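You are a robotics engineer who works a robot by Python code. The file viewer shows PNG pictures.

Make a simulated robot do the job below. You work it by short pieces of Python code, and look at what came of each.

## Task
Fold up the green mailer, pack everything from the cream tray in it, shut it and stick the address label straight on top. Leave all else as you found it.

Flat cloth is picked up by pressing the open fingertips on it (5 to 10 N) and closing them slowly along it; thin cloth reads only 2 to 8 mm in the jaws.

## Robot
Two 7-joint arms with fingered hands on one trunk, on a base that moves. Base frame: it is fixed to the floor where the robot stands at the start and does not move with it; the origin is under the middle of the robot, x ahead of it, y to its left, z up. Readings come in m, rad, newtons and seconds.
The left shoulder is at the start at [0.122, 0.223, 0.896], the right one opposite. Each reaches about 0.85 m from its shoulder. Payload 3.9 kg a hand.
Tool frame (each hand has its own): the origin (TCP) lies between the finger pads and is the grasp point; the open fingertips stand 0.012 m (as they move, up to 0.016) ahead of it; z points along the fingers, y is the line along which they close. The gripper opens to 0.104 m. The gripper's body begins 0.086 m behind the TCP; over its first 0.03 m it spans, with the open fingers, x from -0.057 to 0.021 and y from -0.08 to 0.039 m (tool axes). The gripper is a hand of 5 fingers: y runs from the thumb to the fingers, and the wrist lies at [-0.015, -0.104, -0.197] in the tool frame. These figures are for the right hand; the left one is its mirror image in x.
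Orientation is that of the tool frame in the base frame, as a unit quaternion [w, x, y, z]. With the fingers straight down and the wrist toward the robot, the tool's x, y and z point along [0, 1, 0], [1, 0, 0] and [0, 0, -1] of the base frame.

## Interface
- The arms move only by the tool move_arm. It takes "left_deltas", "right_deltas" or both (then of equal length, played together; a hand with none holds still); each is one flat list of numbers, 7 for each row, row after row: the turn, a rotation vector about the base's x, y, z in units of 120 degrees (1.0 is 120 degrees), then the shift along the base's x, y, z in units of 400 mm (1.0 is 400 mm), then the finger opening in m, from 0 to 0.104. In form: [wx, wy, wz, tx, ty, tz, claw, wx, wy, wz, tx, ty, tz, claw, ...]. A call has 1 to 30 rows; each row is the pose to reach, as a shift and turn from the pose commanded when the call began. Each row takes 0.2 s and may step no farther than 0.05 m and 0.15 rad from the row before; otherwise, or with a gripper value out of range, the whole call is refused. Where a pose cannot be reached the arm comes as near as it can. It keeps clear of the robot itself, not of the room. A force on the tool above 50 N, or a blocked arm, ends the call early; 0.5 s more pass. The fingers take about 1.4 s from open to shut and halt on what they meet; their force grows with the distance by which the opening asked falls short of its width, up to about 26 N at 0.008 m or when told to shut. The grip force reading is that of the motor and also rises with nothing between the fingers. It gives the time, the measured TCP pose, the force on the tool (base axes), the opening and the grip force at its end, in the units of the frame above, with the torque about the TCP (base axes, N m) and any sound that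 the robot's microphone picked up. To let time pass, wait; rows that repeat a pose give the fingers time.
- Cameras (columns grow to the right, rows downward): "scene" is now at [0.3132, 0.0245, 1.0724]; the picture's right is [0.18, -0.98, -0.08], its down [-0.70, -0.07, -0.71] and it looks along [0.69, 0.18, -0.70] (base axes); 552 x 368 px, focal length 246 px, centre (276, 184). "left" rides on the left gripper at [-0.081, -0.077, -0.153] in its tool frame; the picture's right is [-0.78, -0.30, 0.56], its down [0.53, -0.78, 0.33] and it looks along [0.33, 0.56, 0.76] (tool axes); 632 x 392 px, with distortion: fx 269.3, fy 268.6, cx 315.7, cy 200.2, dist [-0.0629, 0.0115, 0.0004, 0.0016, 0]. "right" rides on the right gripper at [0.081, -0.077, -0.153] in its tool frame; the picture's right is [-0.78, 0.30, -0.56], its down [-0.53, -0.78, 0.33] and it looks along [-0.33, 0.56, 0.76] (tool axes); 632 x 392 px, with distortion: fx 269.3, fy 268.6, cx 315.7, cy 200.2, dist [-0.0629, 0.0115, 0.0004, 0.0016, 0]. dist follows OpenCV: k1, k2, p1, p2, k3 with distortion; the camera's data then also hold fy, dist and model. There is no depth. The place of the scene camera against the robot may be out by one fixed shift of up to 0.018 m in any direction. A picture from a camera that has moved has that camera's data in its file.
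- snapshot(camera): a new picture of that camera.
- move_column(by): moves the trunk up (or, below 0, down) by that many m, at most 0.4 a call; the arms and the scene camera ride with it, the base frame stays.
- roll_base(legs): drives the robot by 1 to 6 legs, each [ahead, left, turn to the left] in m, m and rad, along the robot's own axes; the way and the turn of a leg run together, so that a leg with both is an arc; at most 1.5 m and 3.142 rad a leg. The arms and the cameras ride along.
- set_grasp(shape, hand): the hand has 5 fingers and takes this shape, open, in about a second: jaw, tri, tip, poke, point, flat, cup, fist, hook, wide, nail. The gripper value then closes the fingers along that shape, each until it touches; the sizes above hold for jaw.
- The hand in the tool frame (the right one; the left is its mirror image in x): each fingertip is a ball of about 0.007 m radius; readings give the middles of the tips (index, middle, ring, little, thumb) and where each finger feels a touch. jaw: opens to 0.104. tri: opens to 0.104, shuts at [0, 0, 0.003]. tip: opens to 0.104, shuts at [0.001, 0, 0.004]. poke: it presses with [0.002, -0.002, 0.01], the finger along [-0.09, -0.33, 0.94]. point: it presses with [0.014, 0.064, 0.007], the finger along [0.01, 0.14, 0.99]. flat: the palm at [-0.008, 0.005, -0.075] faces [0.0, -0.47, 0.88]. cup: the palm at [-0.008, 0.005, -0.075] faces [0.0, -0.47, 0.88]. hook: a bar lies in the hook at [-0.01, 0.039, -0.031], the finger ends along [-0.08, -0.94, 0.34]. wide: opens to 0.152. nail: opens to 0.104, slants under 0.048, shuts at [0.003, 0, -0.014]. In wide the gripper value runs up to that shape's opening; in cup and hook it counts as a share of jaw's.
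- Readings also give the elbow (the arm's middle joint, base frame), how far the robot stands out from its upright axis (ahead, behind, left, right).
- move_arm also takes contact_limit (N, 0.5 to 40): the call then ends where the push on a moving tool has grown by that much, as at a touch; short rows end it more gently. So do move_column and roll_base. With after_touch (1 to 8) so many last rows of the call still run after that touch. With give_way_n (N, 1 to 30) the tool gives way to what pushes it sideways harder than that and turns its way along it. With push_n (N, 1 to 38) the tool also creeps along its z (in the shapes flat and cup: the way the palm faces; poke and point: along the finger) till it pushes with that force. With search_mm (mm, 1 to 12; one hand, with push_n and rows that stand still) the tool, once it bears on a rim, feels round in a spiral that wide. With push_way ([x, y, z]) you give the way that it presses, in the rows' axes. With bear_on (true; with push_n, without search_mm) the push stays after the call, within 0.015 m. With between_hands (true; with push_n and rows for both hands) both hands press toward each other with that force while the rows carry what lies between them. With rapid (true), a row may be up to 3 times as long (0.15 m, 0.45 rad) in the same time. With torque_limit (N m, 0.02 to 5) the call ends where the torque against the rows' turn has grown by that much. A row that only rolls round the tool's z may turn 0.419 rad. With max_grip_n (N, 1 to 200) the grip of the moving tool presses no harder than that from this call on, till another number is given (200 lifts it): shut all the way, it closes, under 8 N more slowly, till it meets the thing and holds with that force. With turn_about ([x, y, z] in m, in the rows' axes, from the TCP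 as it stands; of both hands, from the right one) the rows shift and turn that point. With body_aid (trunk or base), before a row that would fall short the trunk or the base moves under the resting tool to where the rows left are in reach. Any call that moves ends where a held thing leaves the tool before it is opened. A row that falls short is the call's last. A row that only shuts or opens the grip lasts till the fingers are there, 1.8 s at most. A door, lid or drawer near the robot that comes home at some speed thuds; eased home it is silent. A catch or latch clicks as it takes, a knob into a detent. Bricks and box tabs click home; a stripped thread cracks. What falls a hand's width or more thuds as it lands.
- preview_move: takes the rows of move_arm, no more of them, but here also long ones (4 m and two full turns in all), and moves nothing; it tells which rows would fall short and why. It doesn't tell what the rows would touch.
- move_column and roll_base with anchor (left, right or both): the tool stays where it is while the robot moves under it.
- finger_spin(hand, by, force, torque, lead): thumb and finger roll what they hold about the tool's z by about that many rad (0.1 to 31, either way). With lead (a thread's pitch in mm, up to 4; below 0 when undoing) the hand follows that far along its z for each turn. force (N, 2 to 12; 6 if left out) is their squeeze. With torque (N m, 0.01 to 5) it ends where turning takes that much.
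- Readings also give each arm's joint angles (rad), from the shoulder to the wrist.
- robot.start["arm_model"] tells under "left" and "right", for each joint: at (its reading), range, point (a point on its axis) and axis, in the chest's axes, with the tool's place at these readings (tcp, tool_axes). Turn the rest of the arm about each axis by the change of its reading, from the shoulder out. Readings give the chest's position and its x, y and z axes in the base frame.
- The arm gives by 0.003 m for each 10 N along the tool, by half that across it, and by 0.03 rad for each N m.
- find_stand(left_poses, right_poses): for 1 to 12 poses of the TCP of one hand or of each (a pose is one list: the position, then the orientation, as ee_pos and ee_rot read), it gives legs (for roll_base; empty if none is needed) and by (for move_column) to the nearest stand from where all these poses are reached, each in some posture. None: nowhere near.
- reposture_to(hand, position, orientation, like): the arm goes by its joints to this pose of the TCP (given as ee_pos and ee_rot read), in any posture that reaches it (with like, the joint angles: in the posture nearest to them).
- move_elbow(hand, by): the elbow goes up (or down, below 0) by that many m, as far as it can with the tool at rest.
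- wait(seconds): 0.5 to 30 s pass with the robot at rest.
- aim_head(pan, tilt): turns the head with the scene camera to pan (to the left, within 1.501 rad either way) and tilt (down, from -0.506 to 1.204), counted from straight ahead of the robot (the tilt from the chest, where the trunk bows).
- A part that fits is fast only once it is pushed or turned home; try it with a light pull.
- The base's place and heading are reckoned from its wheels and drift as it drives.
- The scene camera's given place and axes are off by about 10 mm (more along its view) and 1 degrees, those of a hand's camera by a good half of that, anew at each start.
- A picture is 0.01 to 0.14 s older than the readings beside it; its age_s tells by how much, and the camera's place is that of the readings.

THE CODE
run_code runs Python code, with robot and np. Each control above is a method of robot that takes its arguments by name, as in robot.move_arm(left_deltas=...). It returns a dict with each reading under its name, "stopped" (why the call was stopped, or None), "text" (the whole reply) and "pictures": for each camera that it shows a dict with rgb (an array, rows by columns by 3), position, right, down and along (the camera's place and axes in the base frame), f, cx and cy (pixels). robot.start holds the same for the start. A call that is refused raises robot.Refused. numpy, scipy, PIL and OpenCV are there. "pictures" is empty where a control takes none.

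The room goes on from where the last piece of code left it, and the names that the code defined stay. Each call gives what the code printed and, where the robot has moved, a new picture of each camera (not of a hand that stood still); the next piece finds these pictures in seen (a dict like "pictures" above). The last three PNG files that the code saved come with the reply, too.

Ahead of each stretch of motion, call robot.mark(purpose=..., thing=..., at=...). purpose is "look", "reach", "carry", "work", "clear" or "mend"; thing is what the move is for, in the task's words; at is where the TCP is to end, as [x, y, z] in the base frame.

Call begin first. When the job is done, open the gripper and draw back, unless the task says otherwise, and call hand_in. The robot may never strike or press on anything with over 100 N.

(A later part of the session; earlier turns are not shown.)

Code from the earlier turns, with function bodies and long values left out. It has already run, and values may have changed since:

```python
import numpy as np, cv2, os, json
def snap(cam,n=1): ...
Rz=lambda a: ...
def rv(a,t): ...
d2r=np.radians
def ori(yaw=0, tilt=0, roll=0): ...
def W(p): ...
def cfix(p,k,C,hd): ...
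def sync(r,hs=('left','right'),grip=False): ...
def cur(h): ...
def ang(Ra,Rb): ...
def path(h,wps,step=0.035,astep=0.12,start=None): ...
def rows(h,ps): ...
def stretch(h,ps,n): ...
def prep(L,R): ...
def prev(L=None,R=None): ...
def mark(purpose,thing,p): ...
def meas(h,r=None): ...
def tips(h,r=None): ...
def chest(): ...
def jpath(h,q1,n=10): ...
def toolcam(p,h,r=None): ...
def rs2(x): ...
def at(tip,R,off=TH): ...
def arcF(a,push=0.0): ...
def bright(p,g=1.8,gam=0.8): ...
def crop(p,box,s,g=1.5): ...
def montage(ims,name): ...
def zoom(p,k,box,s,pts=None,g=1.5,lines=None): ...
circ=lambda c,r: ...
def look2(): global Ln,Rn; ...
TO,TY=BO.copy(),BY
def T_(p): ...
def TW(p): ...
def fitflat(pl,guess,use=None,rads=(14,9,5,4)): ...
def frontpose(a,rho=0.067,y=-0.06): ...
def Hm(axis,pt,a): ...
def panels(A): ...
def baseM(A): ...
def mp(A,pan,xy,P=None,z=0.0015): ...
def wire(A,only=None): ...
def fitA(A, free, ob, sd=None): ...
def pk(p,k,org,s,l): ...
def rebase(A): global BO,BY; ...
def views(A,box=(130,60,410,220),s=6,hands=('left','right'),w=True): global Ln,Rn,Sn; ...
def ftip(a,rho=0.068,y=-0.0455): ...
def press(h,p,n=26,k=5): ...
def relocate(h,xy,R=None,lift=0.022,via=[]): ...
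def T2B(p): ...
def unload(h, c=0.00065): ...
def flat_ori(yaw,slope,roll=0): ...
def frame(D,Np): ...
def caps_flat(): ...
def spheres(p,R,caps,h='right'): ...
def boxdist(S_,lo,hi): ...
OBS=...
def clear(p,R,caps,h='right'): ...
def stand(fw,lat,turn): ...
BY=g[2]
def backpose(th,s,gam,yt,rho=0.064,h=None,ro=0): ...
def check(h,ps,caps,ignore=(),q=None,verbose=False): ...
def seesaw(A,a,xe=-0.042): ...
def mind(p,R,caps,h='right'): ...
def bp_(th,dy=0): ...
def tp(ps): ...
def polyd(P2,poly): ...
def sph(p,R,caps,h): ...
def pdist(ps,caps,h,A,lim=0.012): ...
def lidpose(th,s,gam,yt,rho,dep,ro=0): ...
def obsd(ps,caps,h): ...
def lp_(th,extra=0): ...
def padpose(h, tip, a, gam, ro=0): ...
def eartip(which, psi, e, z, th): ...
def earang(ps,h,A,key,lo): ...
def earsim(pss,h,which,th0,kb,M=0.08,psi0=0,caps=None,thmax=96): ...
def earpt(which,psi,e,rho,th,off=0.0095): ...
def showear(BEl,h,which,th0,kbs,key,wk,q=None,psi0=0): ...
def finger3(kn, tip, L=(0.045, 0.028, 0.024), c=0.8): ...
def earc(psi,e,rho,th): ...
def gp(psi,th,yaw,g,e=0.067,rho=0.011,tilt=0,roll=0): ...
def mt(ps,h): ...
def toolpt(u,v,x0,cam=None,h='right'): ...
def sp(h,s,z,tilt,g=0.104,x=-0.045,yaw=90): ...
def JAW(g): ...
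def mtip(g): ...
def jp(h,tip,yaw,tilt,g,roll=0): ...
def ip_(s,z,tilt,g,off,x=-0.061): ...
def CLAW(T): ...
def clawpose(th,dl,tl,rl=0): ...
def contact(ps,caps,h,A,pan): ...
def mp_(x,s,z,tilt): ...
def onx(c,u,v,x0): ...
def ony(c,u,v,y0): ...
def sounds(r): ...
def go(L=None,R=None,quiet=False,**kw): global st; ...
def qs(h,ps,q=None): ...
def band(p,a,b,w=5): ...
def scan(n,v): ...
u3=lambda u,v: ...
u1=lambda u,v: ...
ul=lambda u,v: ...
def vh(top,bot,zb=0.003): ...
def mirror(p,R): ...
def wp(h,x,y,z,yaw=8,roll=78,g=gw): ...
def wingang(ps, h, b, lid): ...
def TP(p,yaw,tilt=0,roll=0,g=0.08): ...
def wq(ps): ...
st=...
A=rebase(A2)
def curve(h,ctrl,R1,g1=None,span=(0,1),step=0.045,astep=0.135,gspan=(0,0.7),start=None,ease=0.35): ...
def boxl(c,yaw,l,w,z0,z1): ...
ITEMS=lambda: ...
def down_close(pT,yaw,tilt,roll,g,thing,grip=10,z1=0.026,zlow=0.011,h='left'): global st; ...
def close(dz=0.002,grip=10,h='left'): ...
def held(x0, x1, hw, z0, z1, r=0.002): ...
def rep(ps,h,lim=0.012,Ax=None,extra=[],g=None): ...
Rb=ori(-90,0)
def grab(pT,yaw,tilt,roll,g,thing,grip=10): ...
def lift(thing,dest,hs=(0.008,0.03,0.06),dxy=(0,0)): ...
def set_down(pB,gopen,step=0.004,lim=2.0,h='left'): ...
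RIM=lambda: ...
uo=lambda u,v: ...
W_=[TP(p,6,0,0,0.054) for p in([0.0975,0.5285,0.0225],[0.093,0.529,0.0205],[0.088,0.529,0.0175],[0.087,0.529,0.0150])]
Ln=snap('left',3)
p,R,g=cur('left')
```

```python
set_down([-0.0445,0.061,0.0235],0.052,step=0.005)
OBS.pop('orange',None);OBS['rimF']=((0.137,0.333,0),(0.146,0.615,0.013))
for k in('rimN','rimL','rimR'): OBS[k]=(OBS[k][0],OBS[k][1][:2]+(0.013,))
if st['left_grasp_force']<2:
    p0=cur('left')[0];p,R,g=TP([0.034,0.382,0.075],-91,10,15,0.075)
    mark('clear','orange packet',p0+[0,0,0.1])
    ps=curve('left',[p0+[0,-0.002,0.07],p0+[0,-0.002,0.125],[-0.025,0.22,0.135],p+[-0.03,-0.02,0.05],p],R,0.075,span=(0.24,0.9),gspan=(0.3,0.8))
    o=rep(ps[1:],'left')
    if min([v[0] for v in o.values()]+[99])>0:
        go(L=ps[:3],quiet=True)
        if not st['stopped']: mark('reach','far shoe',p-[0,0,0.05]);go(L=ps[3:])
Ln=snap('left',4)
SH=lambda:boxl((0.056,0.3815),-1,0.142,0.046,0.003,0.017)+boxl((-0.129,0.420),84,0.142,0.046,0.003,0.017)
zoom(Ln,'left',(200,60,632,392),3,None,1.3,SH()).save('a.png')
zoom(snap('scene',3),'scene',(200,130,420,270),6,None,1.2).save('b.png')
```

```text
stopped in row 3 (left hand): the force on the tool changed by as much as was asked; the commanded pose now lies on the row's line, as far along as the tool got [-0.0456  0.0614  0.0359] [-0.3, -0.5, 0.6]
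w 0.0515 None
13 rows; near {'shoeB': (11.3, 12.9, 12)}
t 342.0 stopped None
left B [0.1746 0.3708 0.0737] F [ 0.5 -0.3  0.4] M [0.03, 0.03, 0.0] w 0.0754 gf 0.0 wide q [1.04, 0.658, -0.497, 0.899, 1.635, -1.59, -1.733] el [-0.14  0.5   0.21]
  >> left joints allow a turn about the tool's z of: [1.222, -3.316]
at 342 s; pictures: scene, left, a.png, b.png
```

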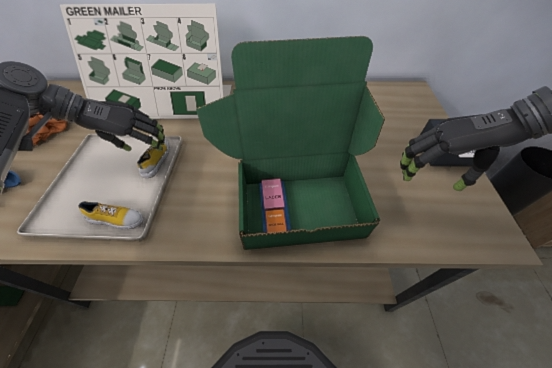

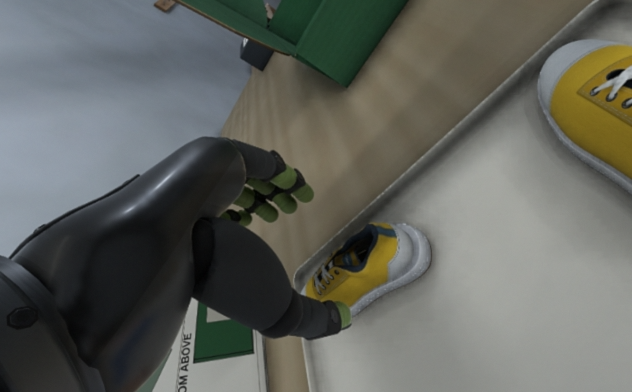

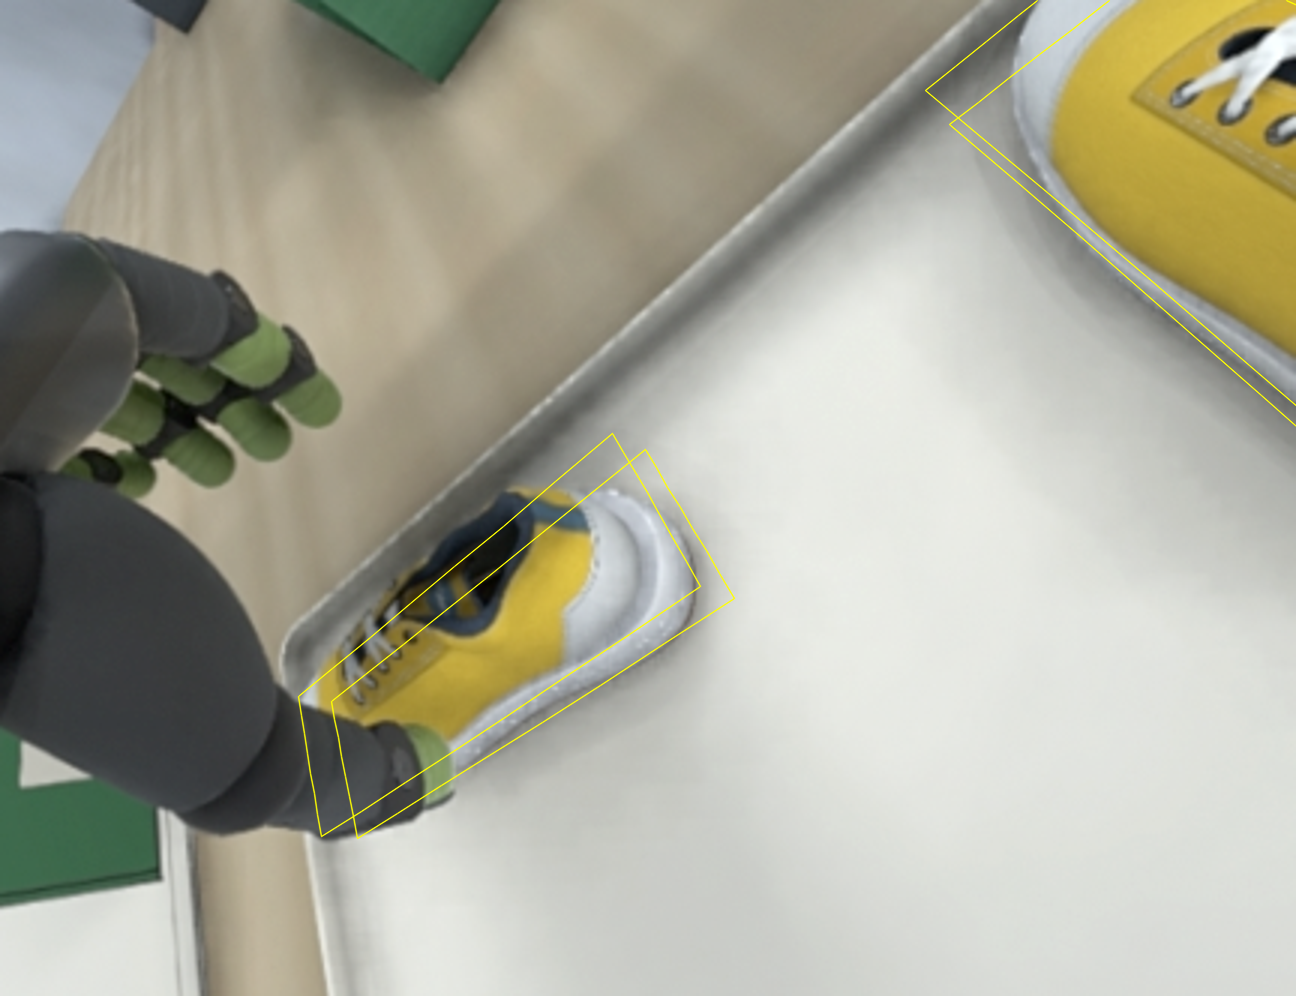

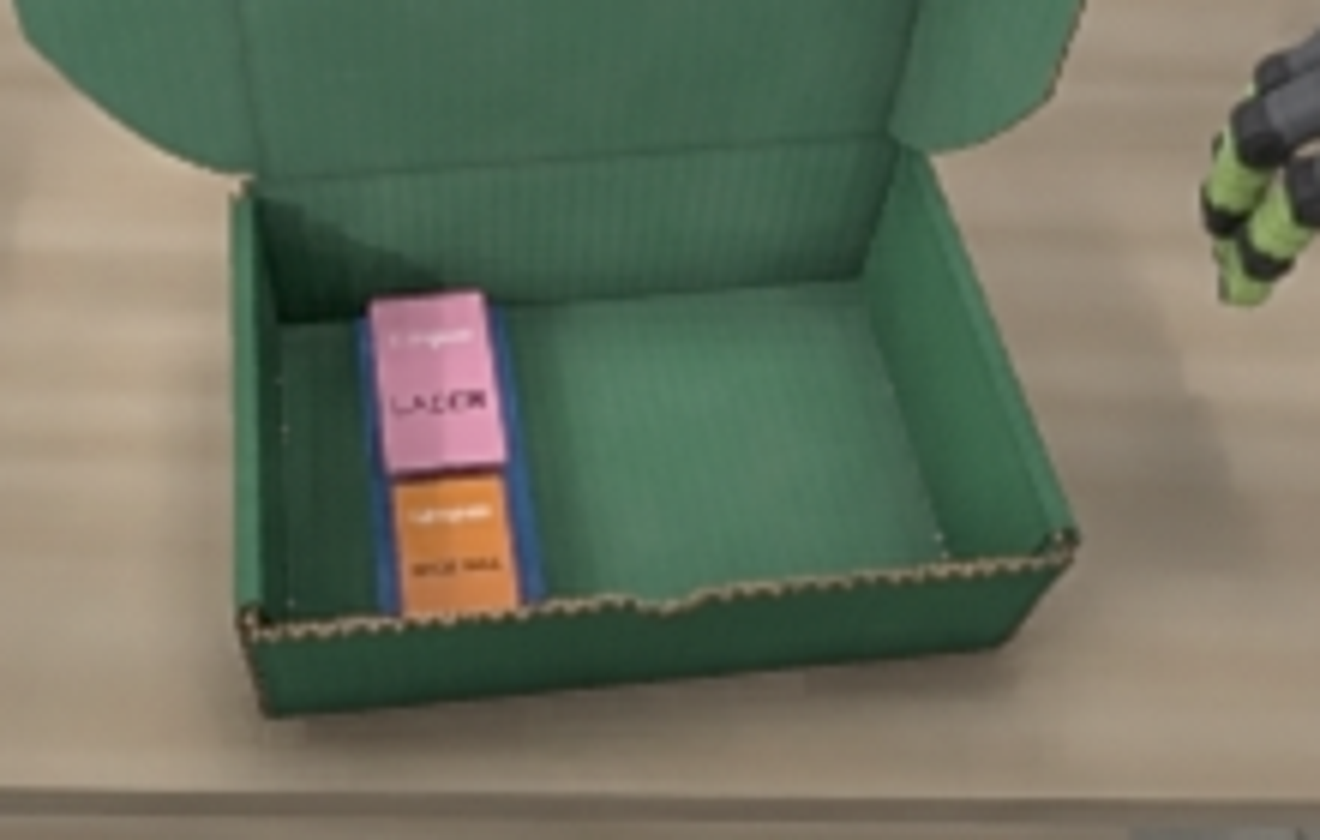

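```python
grab([0.040,0.3815,0.026],-91,10,15,0.070,'far shoe',grip=14)
print([T_(W(t)).round(4).tolist() for t in tips('left')])
Ln=snap('left',3);zoom(Ln,'left',(200,60,632,392),3,None,1.3,SH()).save('a.png')
```

```text
None [0.0409 0.3815 0.0264] [-0.4, -1.3, -0.2] None
None [0.0398 0.3818 0.0262] w 0.0336 gf 10.2 [0.3, 0.2, 2.1] [[-0.0064, 0.016, 0.005], [0.011, 0.0159, 0.0049], [0.0275, 0.0149, 0.0033], None, [-0.0009, -0.0226, 0.0051]]
[[0.0342, 0.3607, 0.0237], [0.0496, 0.3608, 0.0288], [0.0656, 0.3621, 0.0367], [0.0748, 0.3429, 0.0551], [0.0414, 0.4081, 0.018]]
at 346 s; pictures: scene, left, a.png
```

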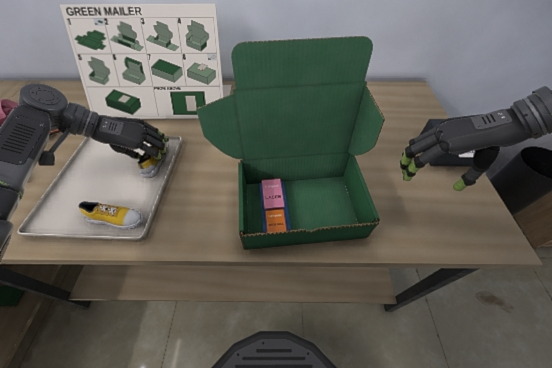

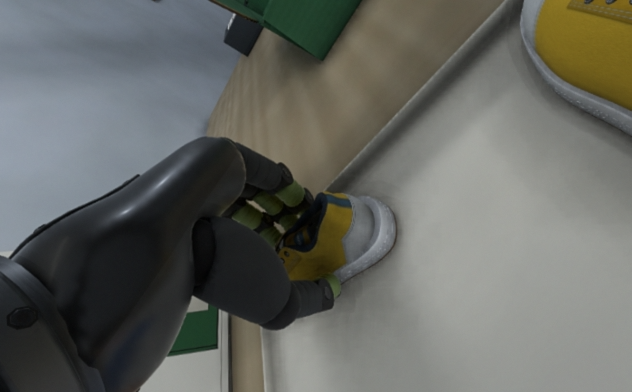

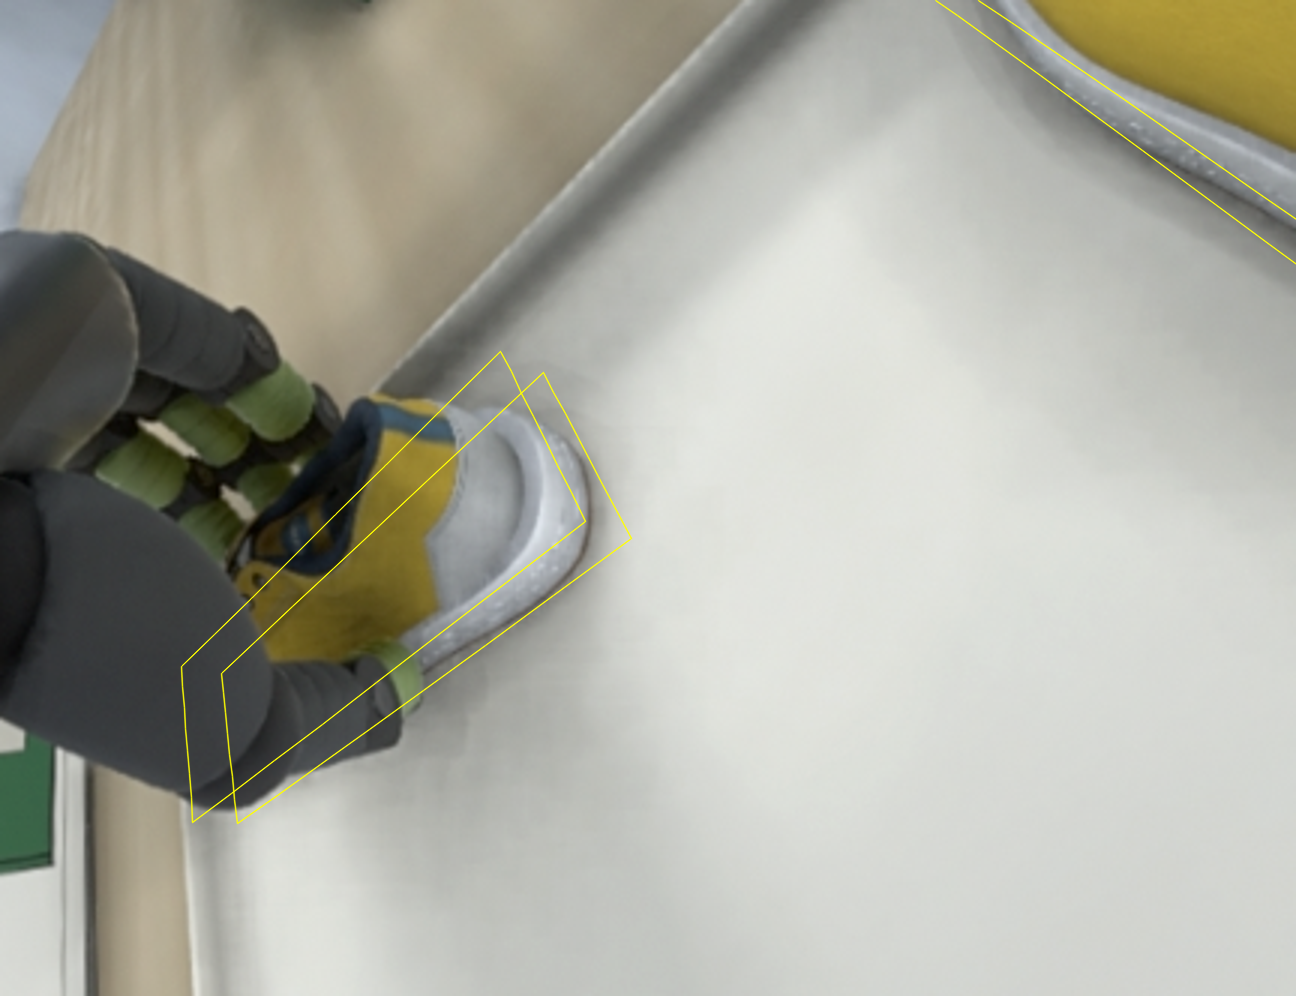

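```python
pg,Rg,_=cur('left')
def heldT(cT,yaw,l,w,z0,z1,pg,Rg,r=0.003):
    c=[]
    for ln in boxl(cT,yaw,l-2*r,w-2*r,z0+r,z1-r):
        P_=[(Rg.T@(np.array(q)-pg))*[-1,1,1] for q in ln];c+=[(P_[i],P_[i+1],r) for i in range(4)]
    return c
shoeB=heldT((0.056,0.3825),-1,0.141,0.046,0.003,0.03,pg,Rg)
ok=lift('far shoe',[-0.008,-0.072,0.025],hs=(0.008,0.03,0.06))
print(np.array(st['left_fingertips']).round(3))
def repc(ps,caps,h='left',lim=0.016,Ax=None):
    o={}
    for i,q_ in enumerate(ps):
        for k,v in list(pdist(q_,caps,h,Ax or A,lim).items())+[(k,v) for k,v in obsd(q_,caps,h).items() if v[0]<lim*1000]:
            if k not in o or v[0]<o[k][0]:o[k]=(v[0],v[1],i)
    print(len(ps),'rows; near',o);return o
OBS.pop('shoeB');Rs=ori(-90,10,15);p0=cur('left')[0]
cl=CLAW(np.array(st['left_fingertips'])*[-1,1,1])
ps=curve('left',[p0+[-0.04,-0.01,0.045],[0.0,0.27,0.145],[-0.025,0.10,0.14],[-0.014,-0.072,0.145],[-0.010,-0.072,0.09],[-0.009,-0.072,0.036]],Rs,0.0,span=(0.0,0.6),ease=0.2)
o=repc(ps,cl+shoeB);o=repc(ps[-1:],cl);o=repc([(ps[-1][0]-[0,0,0.011],Rs,0)],JAW(0.05))
Ln=snap('left',3);zoom(Ln,'left',(200,60,632,392),3,None,1.3).save('a.png')
```

```text
None w 0.0306 gf 14.3 [0.6, 0.0, -0.7] [[-0.006, 0.0147, 0.004], [0.0099, 0.0124, 0.0052], None, None, [-0.0009, -0.0176, 0.0042]]
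[[-0.005  0.019  0.003]
 [ 0.011  0.018  0.003]
 [ 0.028  0.017 -0.   ]
 [ 0.042  0.038 -0.011]
 [ 0.    -0.023  0.001]]
16 rows; near {'b': (9.8, 18.0, 15), 'base': (10.8, 18.0, 15), 'beR': (13.3, 10.9, 15), 'sR': (15.8, 10.6, 15), 'iR': (8.8, 10.6, 15), 'table': (12.3, 18.0, 15)}
1 rows; near {'beR': (13.3, 10.9, 0), 'sR': (15.8, 10.6, 0), 'iR': (8.8, 10.6, 0)}
1 rows; near {'base': (7.1, 12.9, 0), 'feR': (11.4, 0.9, 0), 'beR': (12.3, 6.9, 0), 'sR': (14.4, 6.9, 0), 'iR': (7.4, 6.9, 0), 'table': (8.6, 12.9, 0)}
at 347 s; pictures: scene, left, a.png
```

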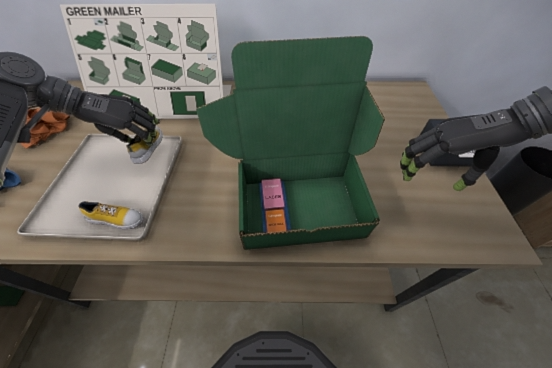

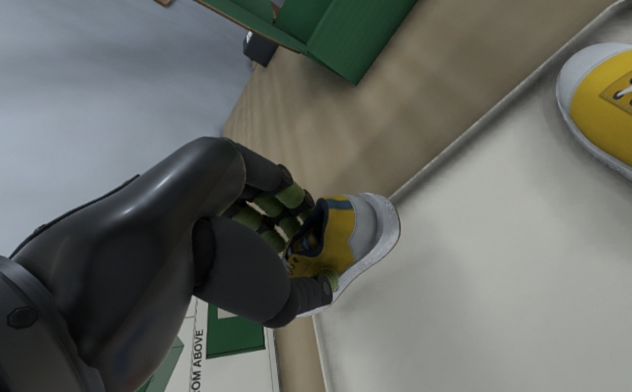

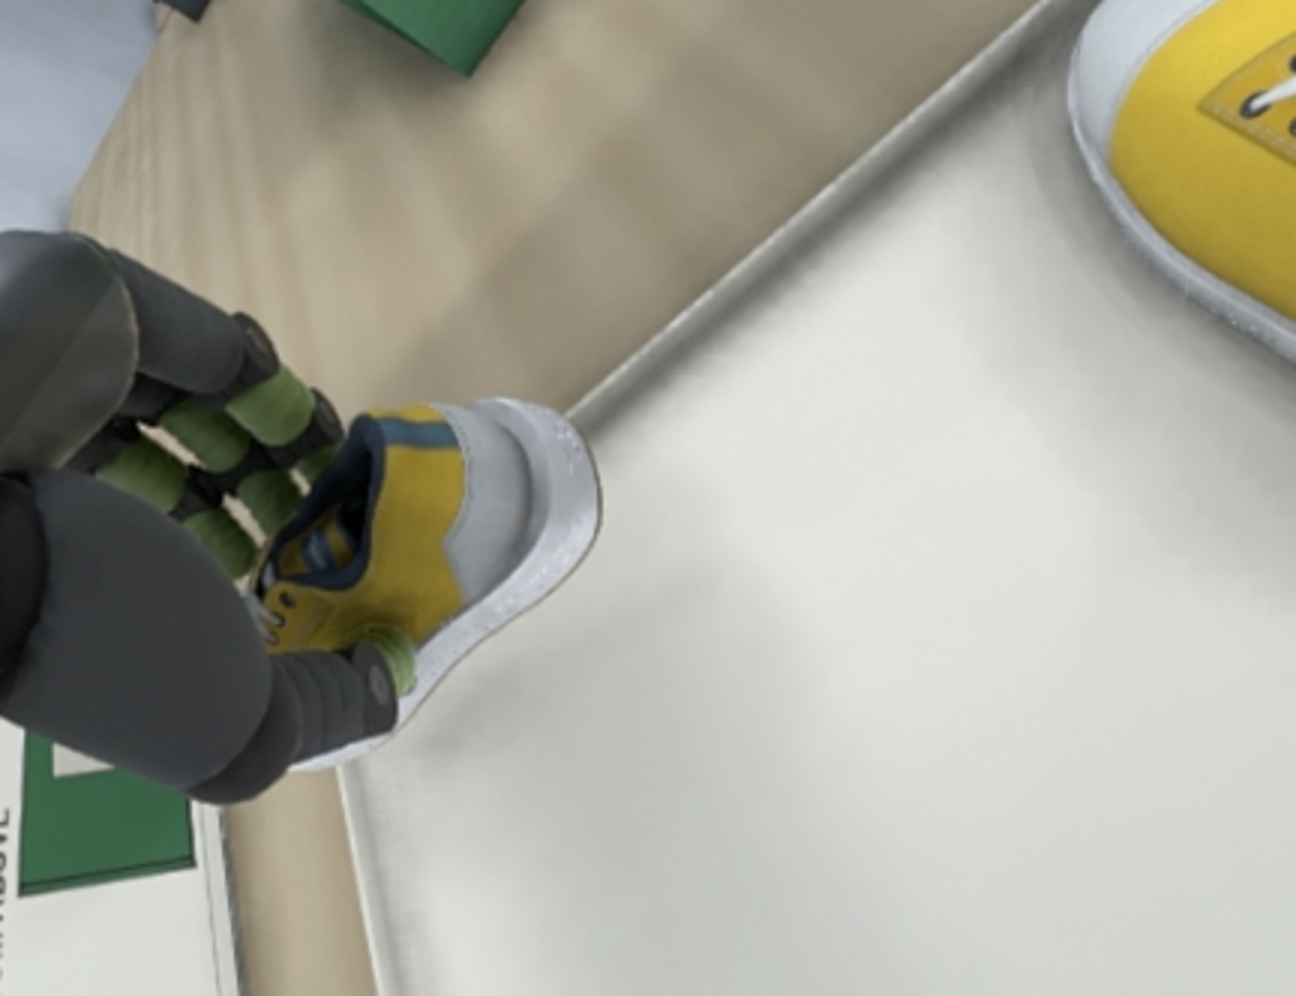

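```python
pn,Rn_=meas('left')
def capsl(c,p,R): return [[p+R@(np.array(a)*[-1,1,1]),p+R@(np.array(b)*[-1,1,1])] for a,b,r in c]
ln=capsl(shoeB,pn,Rn_)
Sn=snap('scene',6);Rn=snap('right',6);Ln=snap('left',3)
zoom(Sn,'scene',(90,100,200,190),10,None,1.2,ln).save('a.png')
zoom(Rn,'right',(290,0,410,90),10,None,1.3,ln).save('b.png')
zoom(Ln,'left',(230,130,430,350),5,None,1.4,ln).save('c.png')
```

```text
at 347 s; pictures: a.png, b.png, c.png
```

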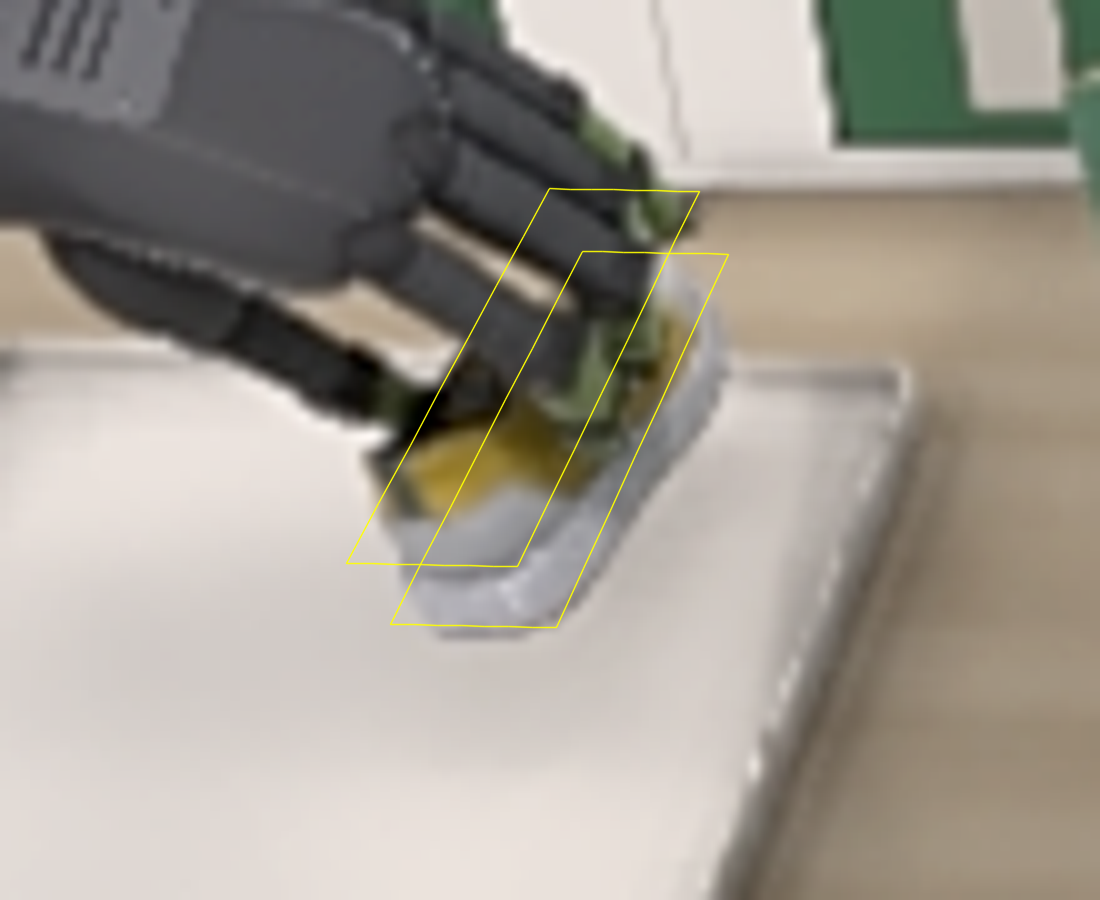

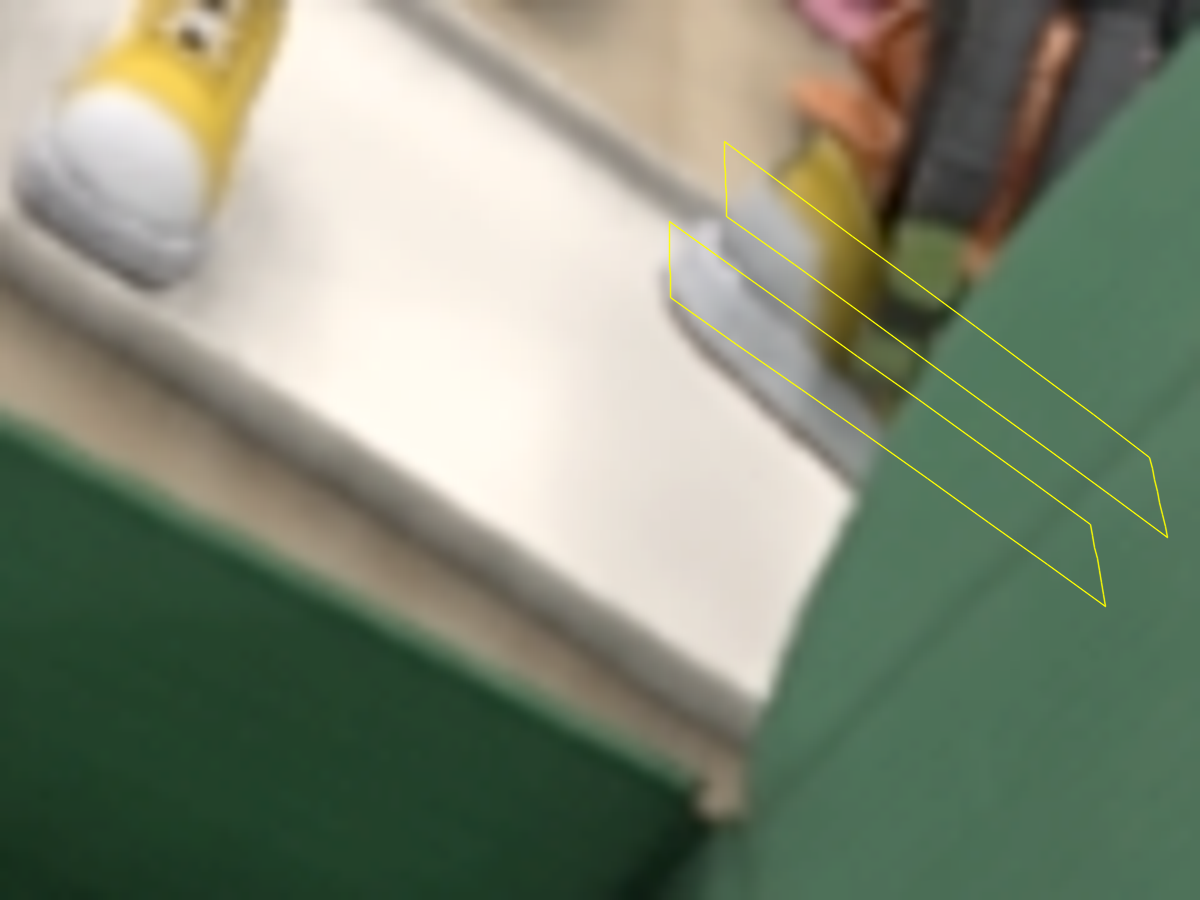

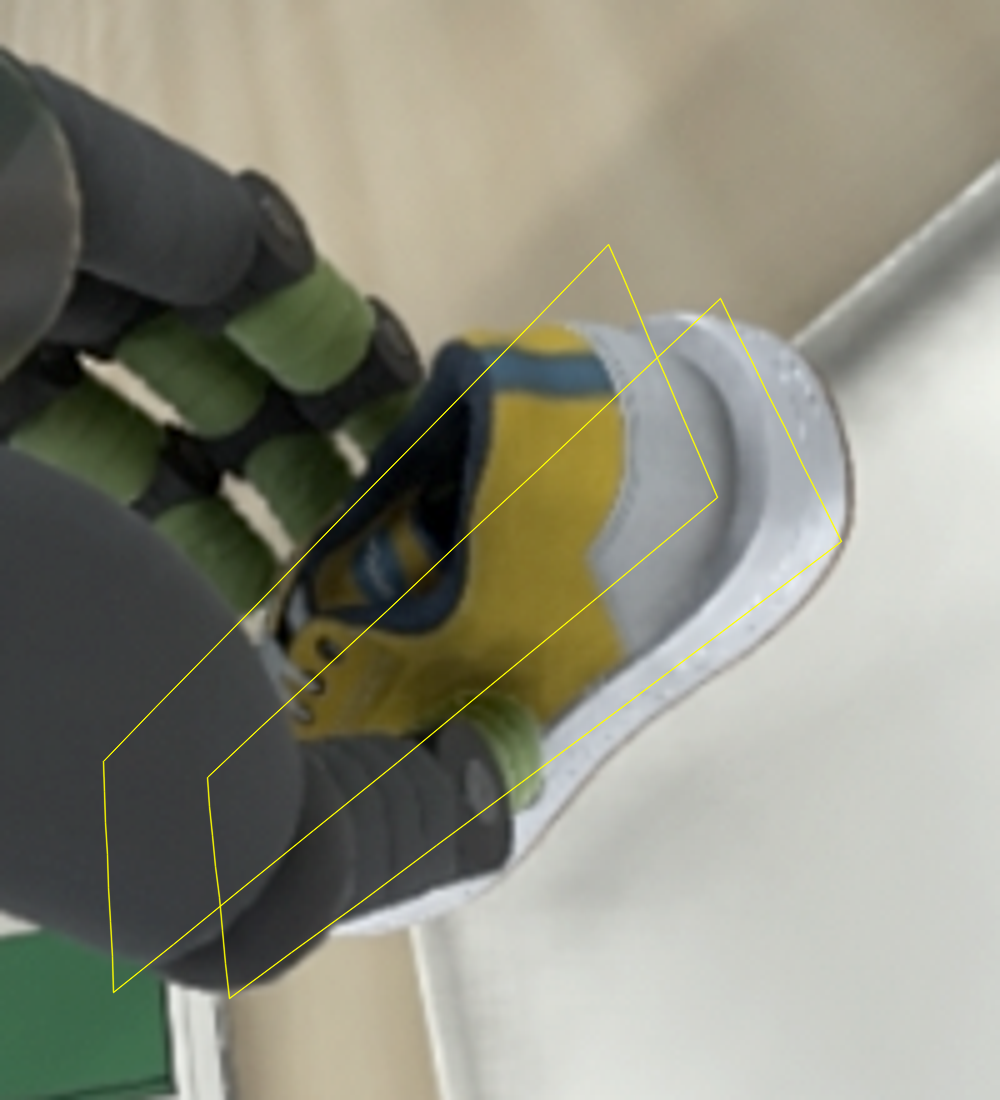

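```python
Rs=ori(-90,10,22)
Rd=Rg.T@rv(Rz(TY-BY)@np.array([0,1.,0]),d2r(9))@Rg;Mx=np.array([-1,1,1.])
shoeB2=[((Rd@(a*Mx)+[0,0,0.004])*Mx,(Rd@(b*Mx)+[0,0,0.004])*Mx,r) for a,b,r in shoeB]
ps=curve('left',[p0+[-0.04,-0.015,0.05],[0.0,0.27,0.15],[-0.025,0.10,0.146],[-0.014,-0.073,0.15],[-0.011,-0.073,0.09],[-0.010,-0.073,0.042]],Rs,0.0,span=(0.0,0.6),ease=0.55,step=0.04)
o=repc(ps,cl+shoeB2)
if min([v[0] for v in o.values()]+[99])>4:
    go(L=ps)
pn,Rn_=meas('left');ln=capsl(shoeB2,pn,Rn_)
Sn=snap('scene',4);Rn=snap('right',4);Ln=snap('left',3)
zoom(Sn,'scene',(200,130,420,270),6,None,1.2,ln).save('a.png')
zoom(Rn,'right',(200,10,460,250),4,None,1.5,ln).save('b.png')
zoom(Ln,'left',(130,30,530,392),3,None,1.5,ln).save('c.png')
```

```text
21 rows; near {'b': (10.1, 18.0, 20), 'iR': (8.7, 10.9, 20), 'base': (10.2, 18.0, 20), 'beR': (14.5, 11.4, 20), 'sR': (15.6, 10.9, 20), 'table': (11.7, 18.0, 20)}
t 352.0 stopped None
left B [-0.0092 -0.0755  0.0421] F [-0.  -0.2 -0.9] M [-0.04, 0.03, 0.04] w 0.0245 gf 13.7 wide q [0.805, 0.122, -1.019, 1.71, 0.705, -1.065, -0.475] el [-0.16  0.33  0.11]
  >> left_touch: [[-0.0057, 0.014, 0.0051], [0.0096, 0.0125, 0.005], -, -, [-0.0009, -0.0178, 0.004]]
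  >> left joints allow a turn about the tool's z of: [2.967, -0.873]
at 352 s; pictures: scene, left, a.png, b.png, c.png
```

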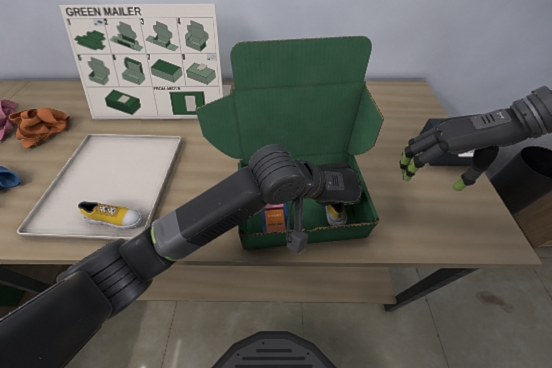

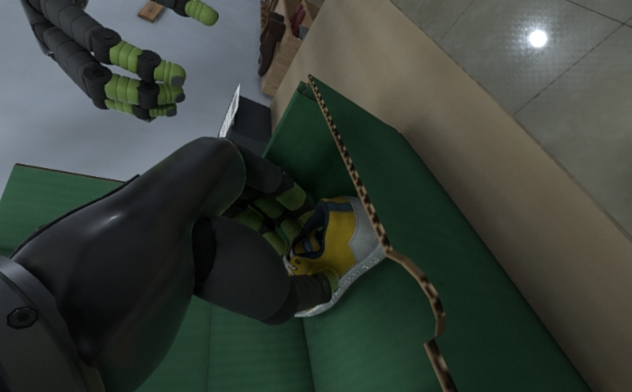

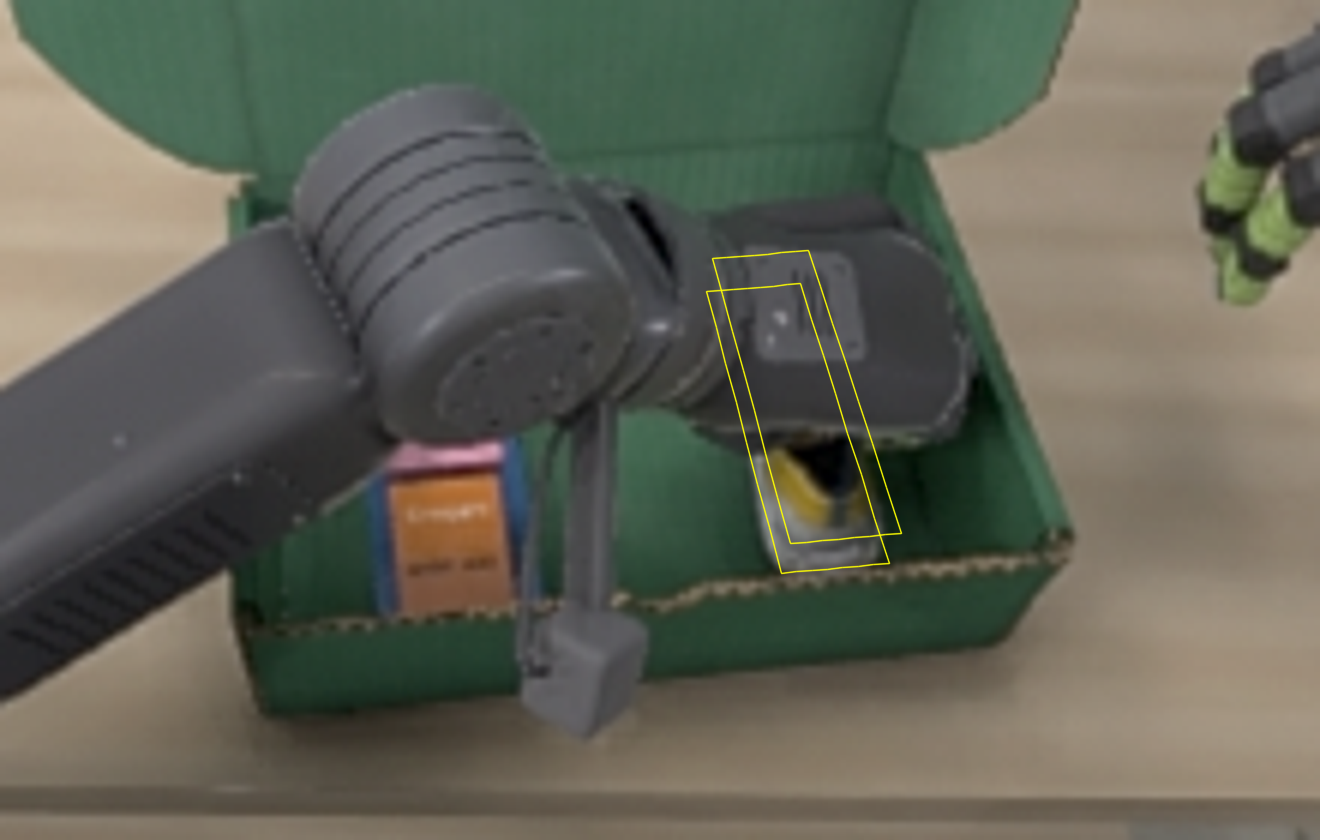

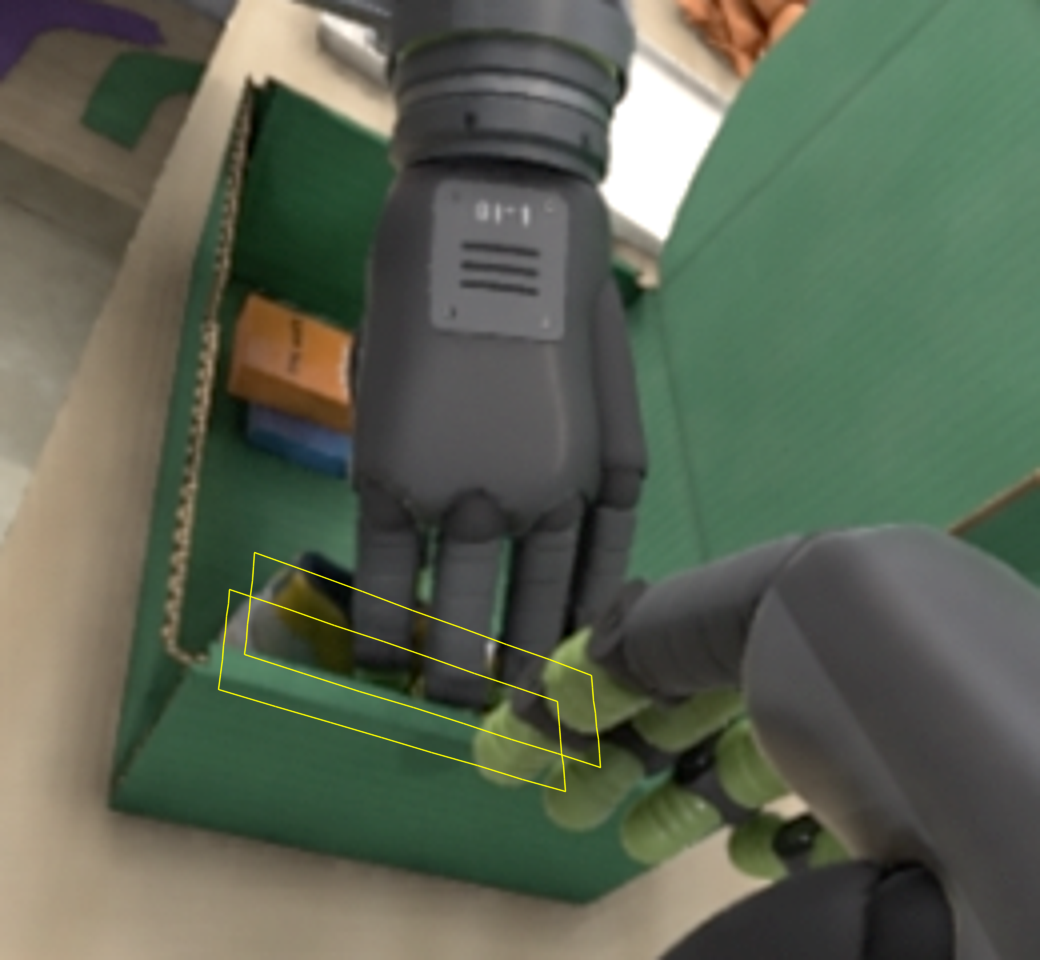

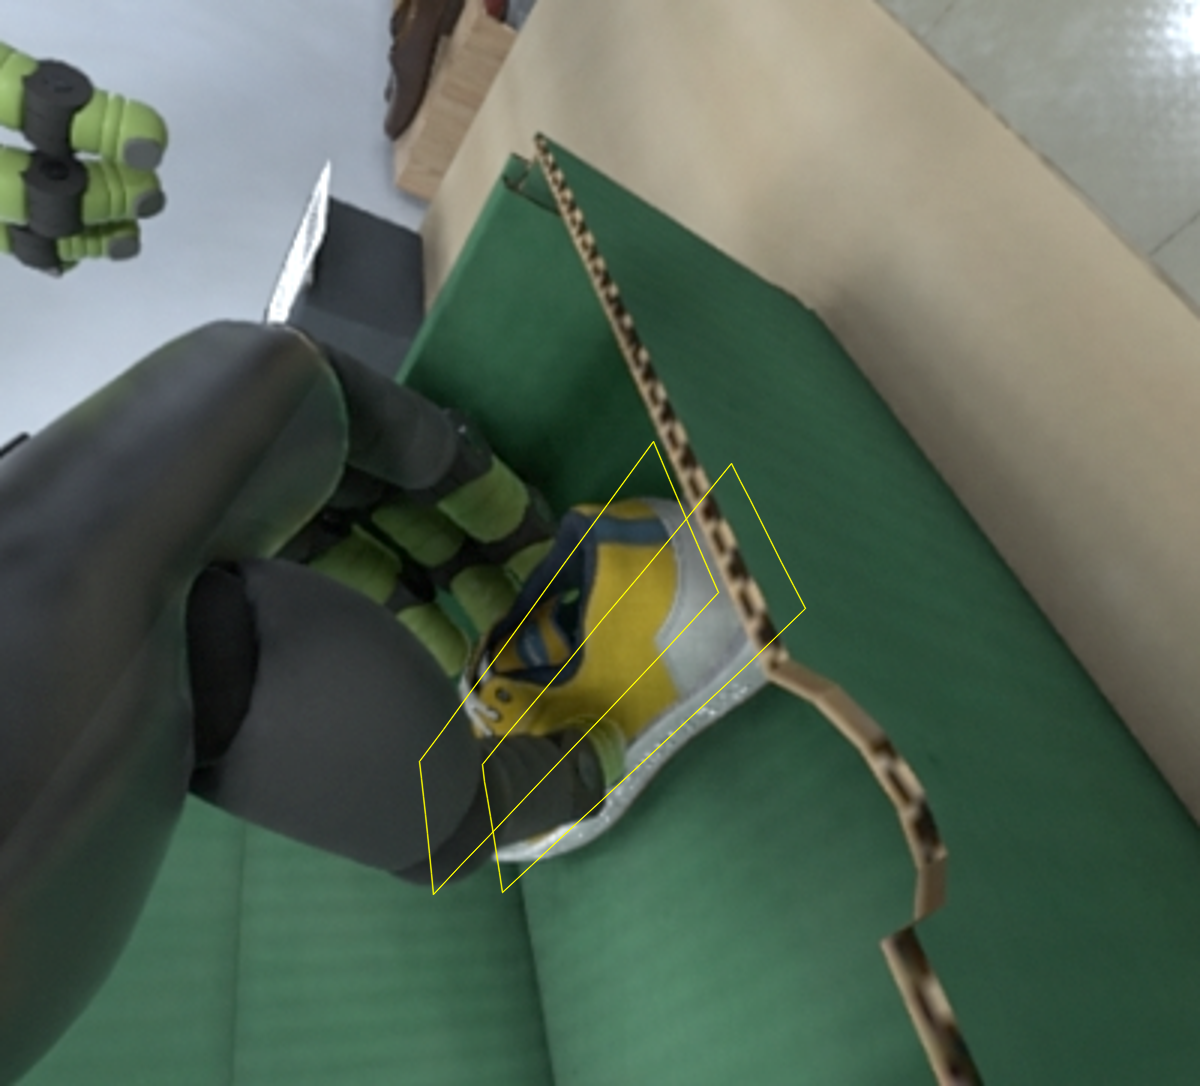

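```python
set_down([-0.008,-0.076,0.027],0.052,step=0.005,lim=3.0)
print(tips('left').round(3))
Ln=snap('left',3);zoom(Ln,'left',(130,30,530,392),3,None,1.5).save('c.png')
```

```text
stopped in row 4 (left hand): the force on the tool changed by as much as was asked; the commanded pose now lies on the row's line, as far along as the tool got [-0.0083 -0.075   0.0353] [1.2, -1.3, 2.5]
w 0.0531 None
[[-0.014 -0.106  0.035]
 [ 0.001 -0.107  0.041]
 [ 0.016 -0.108  0.051]
 [ 0.024 -0.107  0.069]
 [-0.004 -0.041  0.026]]
at 356 s; pictures: scene, left, c.png
```

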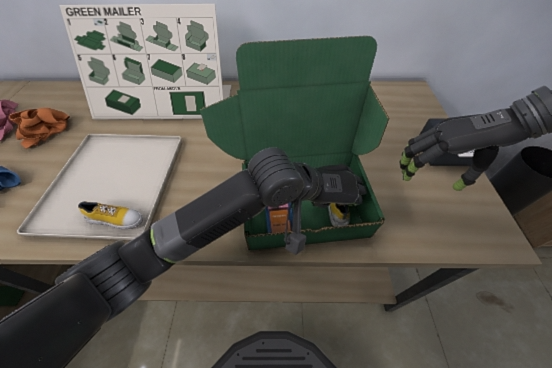

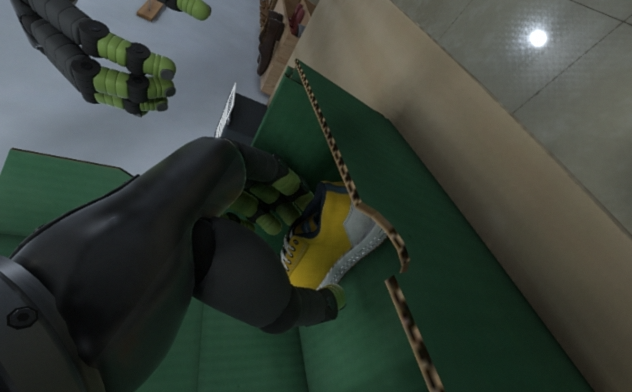

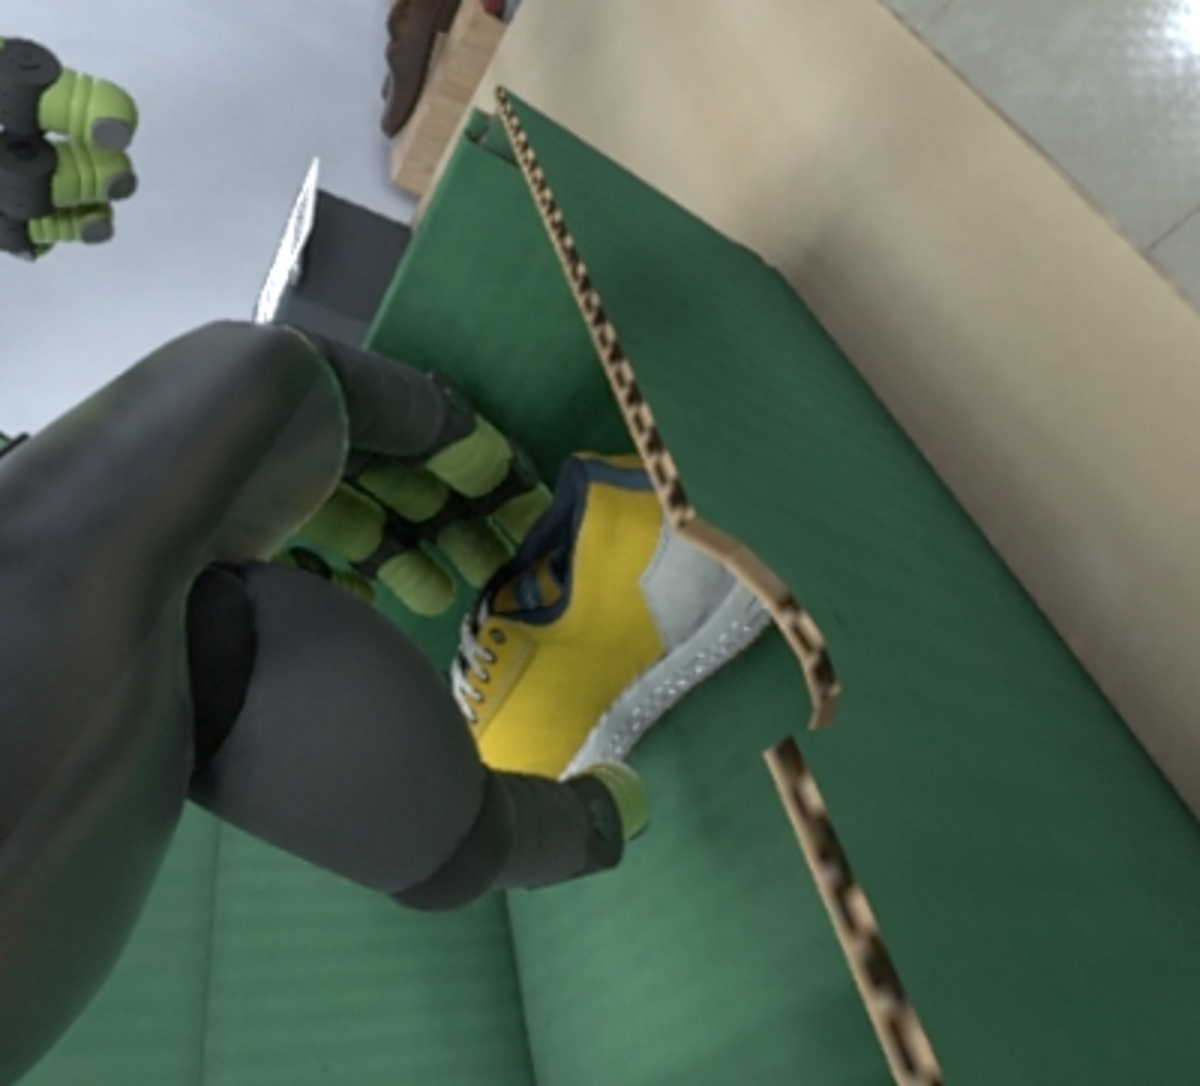

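```python
A['y']=-0.006
p0=cur('left')[0];p,R,g=TP([-0.1255,0.440,0.080],-5,0,0,0.072)
mark('clear','far shoe',p0+[0,0,0.1])
ps=curve('left',[p0+[0,0.002,0.07],p0+[-0.005,0.004,0.12],[-0.03,0.12,0.14],p+[-0.005,-0.10,0.06],p+[0,-0.005,0.035],p],R,0.072,span=(0.18,0.92),gspan=(0.3,0.8))
o=rep(ps[1:],'left')
if min([v[0] for v in o.values()]+[99])>0:
    go(L=ps[:3],quiet=True)
    if not st['stopped']: mark('reach','near shoe',p-[0,0,0.05]);go(L=ps[3:])
Ln=snap('left',4);Sn=snap('scene',4);Rn=snap('right',4)
zoom(Ln,'left',(200,60,632,392),3,None,1.3,SH()).save('a.png')
zoom(Sn,'scene',(200,130,420,270),6,None,1.2,wire(A)).save('b.png')
zoom(Rn,'right',(200,10,460,250),4,None,1.5,wire(A)).save('c.png')
```

```text
16 rows; near {'shoeA': (11.3, 12.9, 15)}
t 360.5 stopped None
left B [0.0254 0.445  0.0806] F [ 0.  -0.4 -0.6] M [0.01, 0.03, -0.02] w 0.0724 gf 0.0 wide q [0.101, 1.119, 0.023, 2.089, 0.963, -1.223, 0.374] el [-0.33  0.62  0.21]
  >> left joints allow a turn about the tool's z of: [3.491, -1.047]
at 361 s; pictures: scene, left, a.png, b.png, c.png
```

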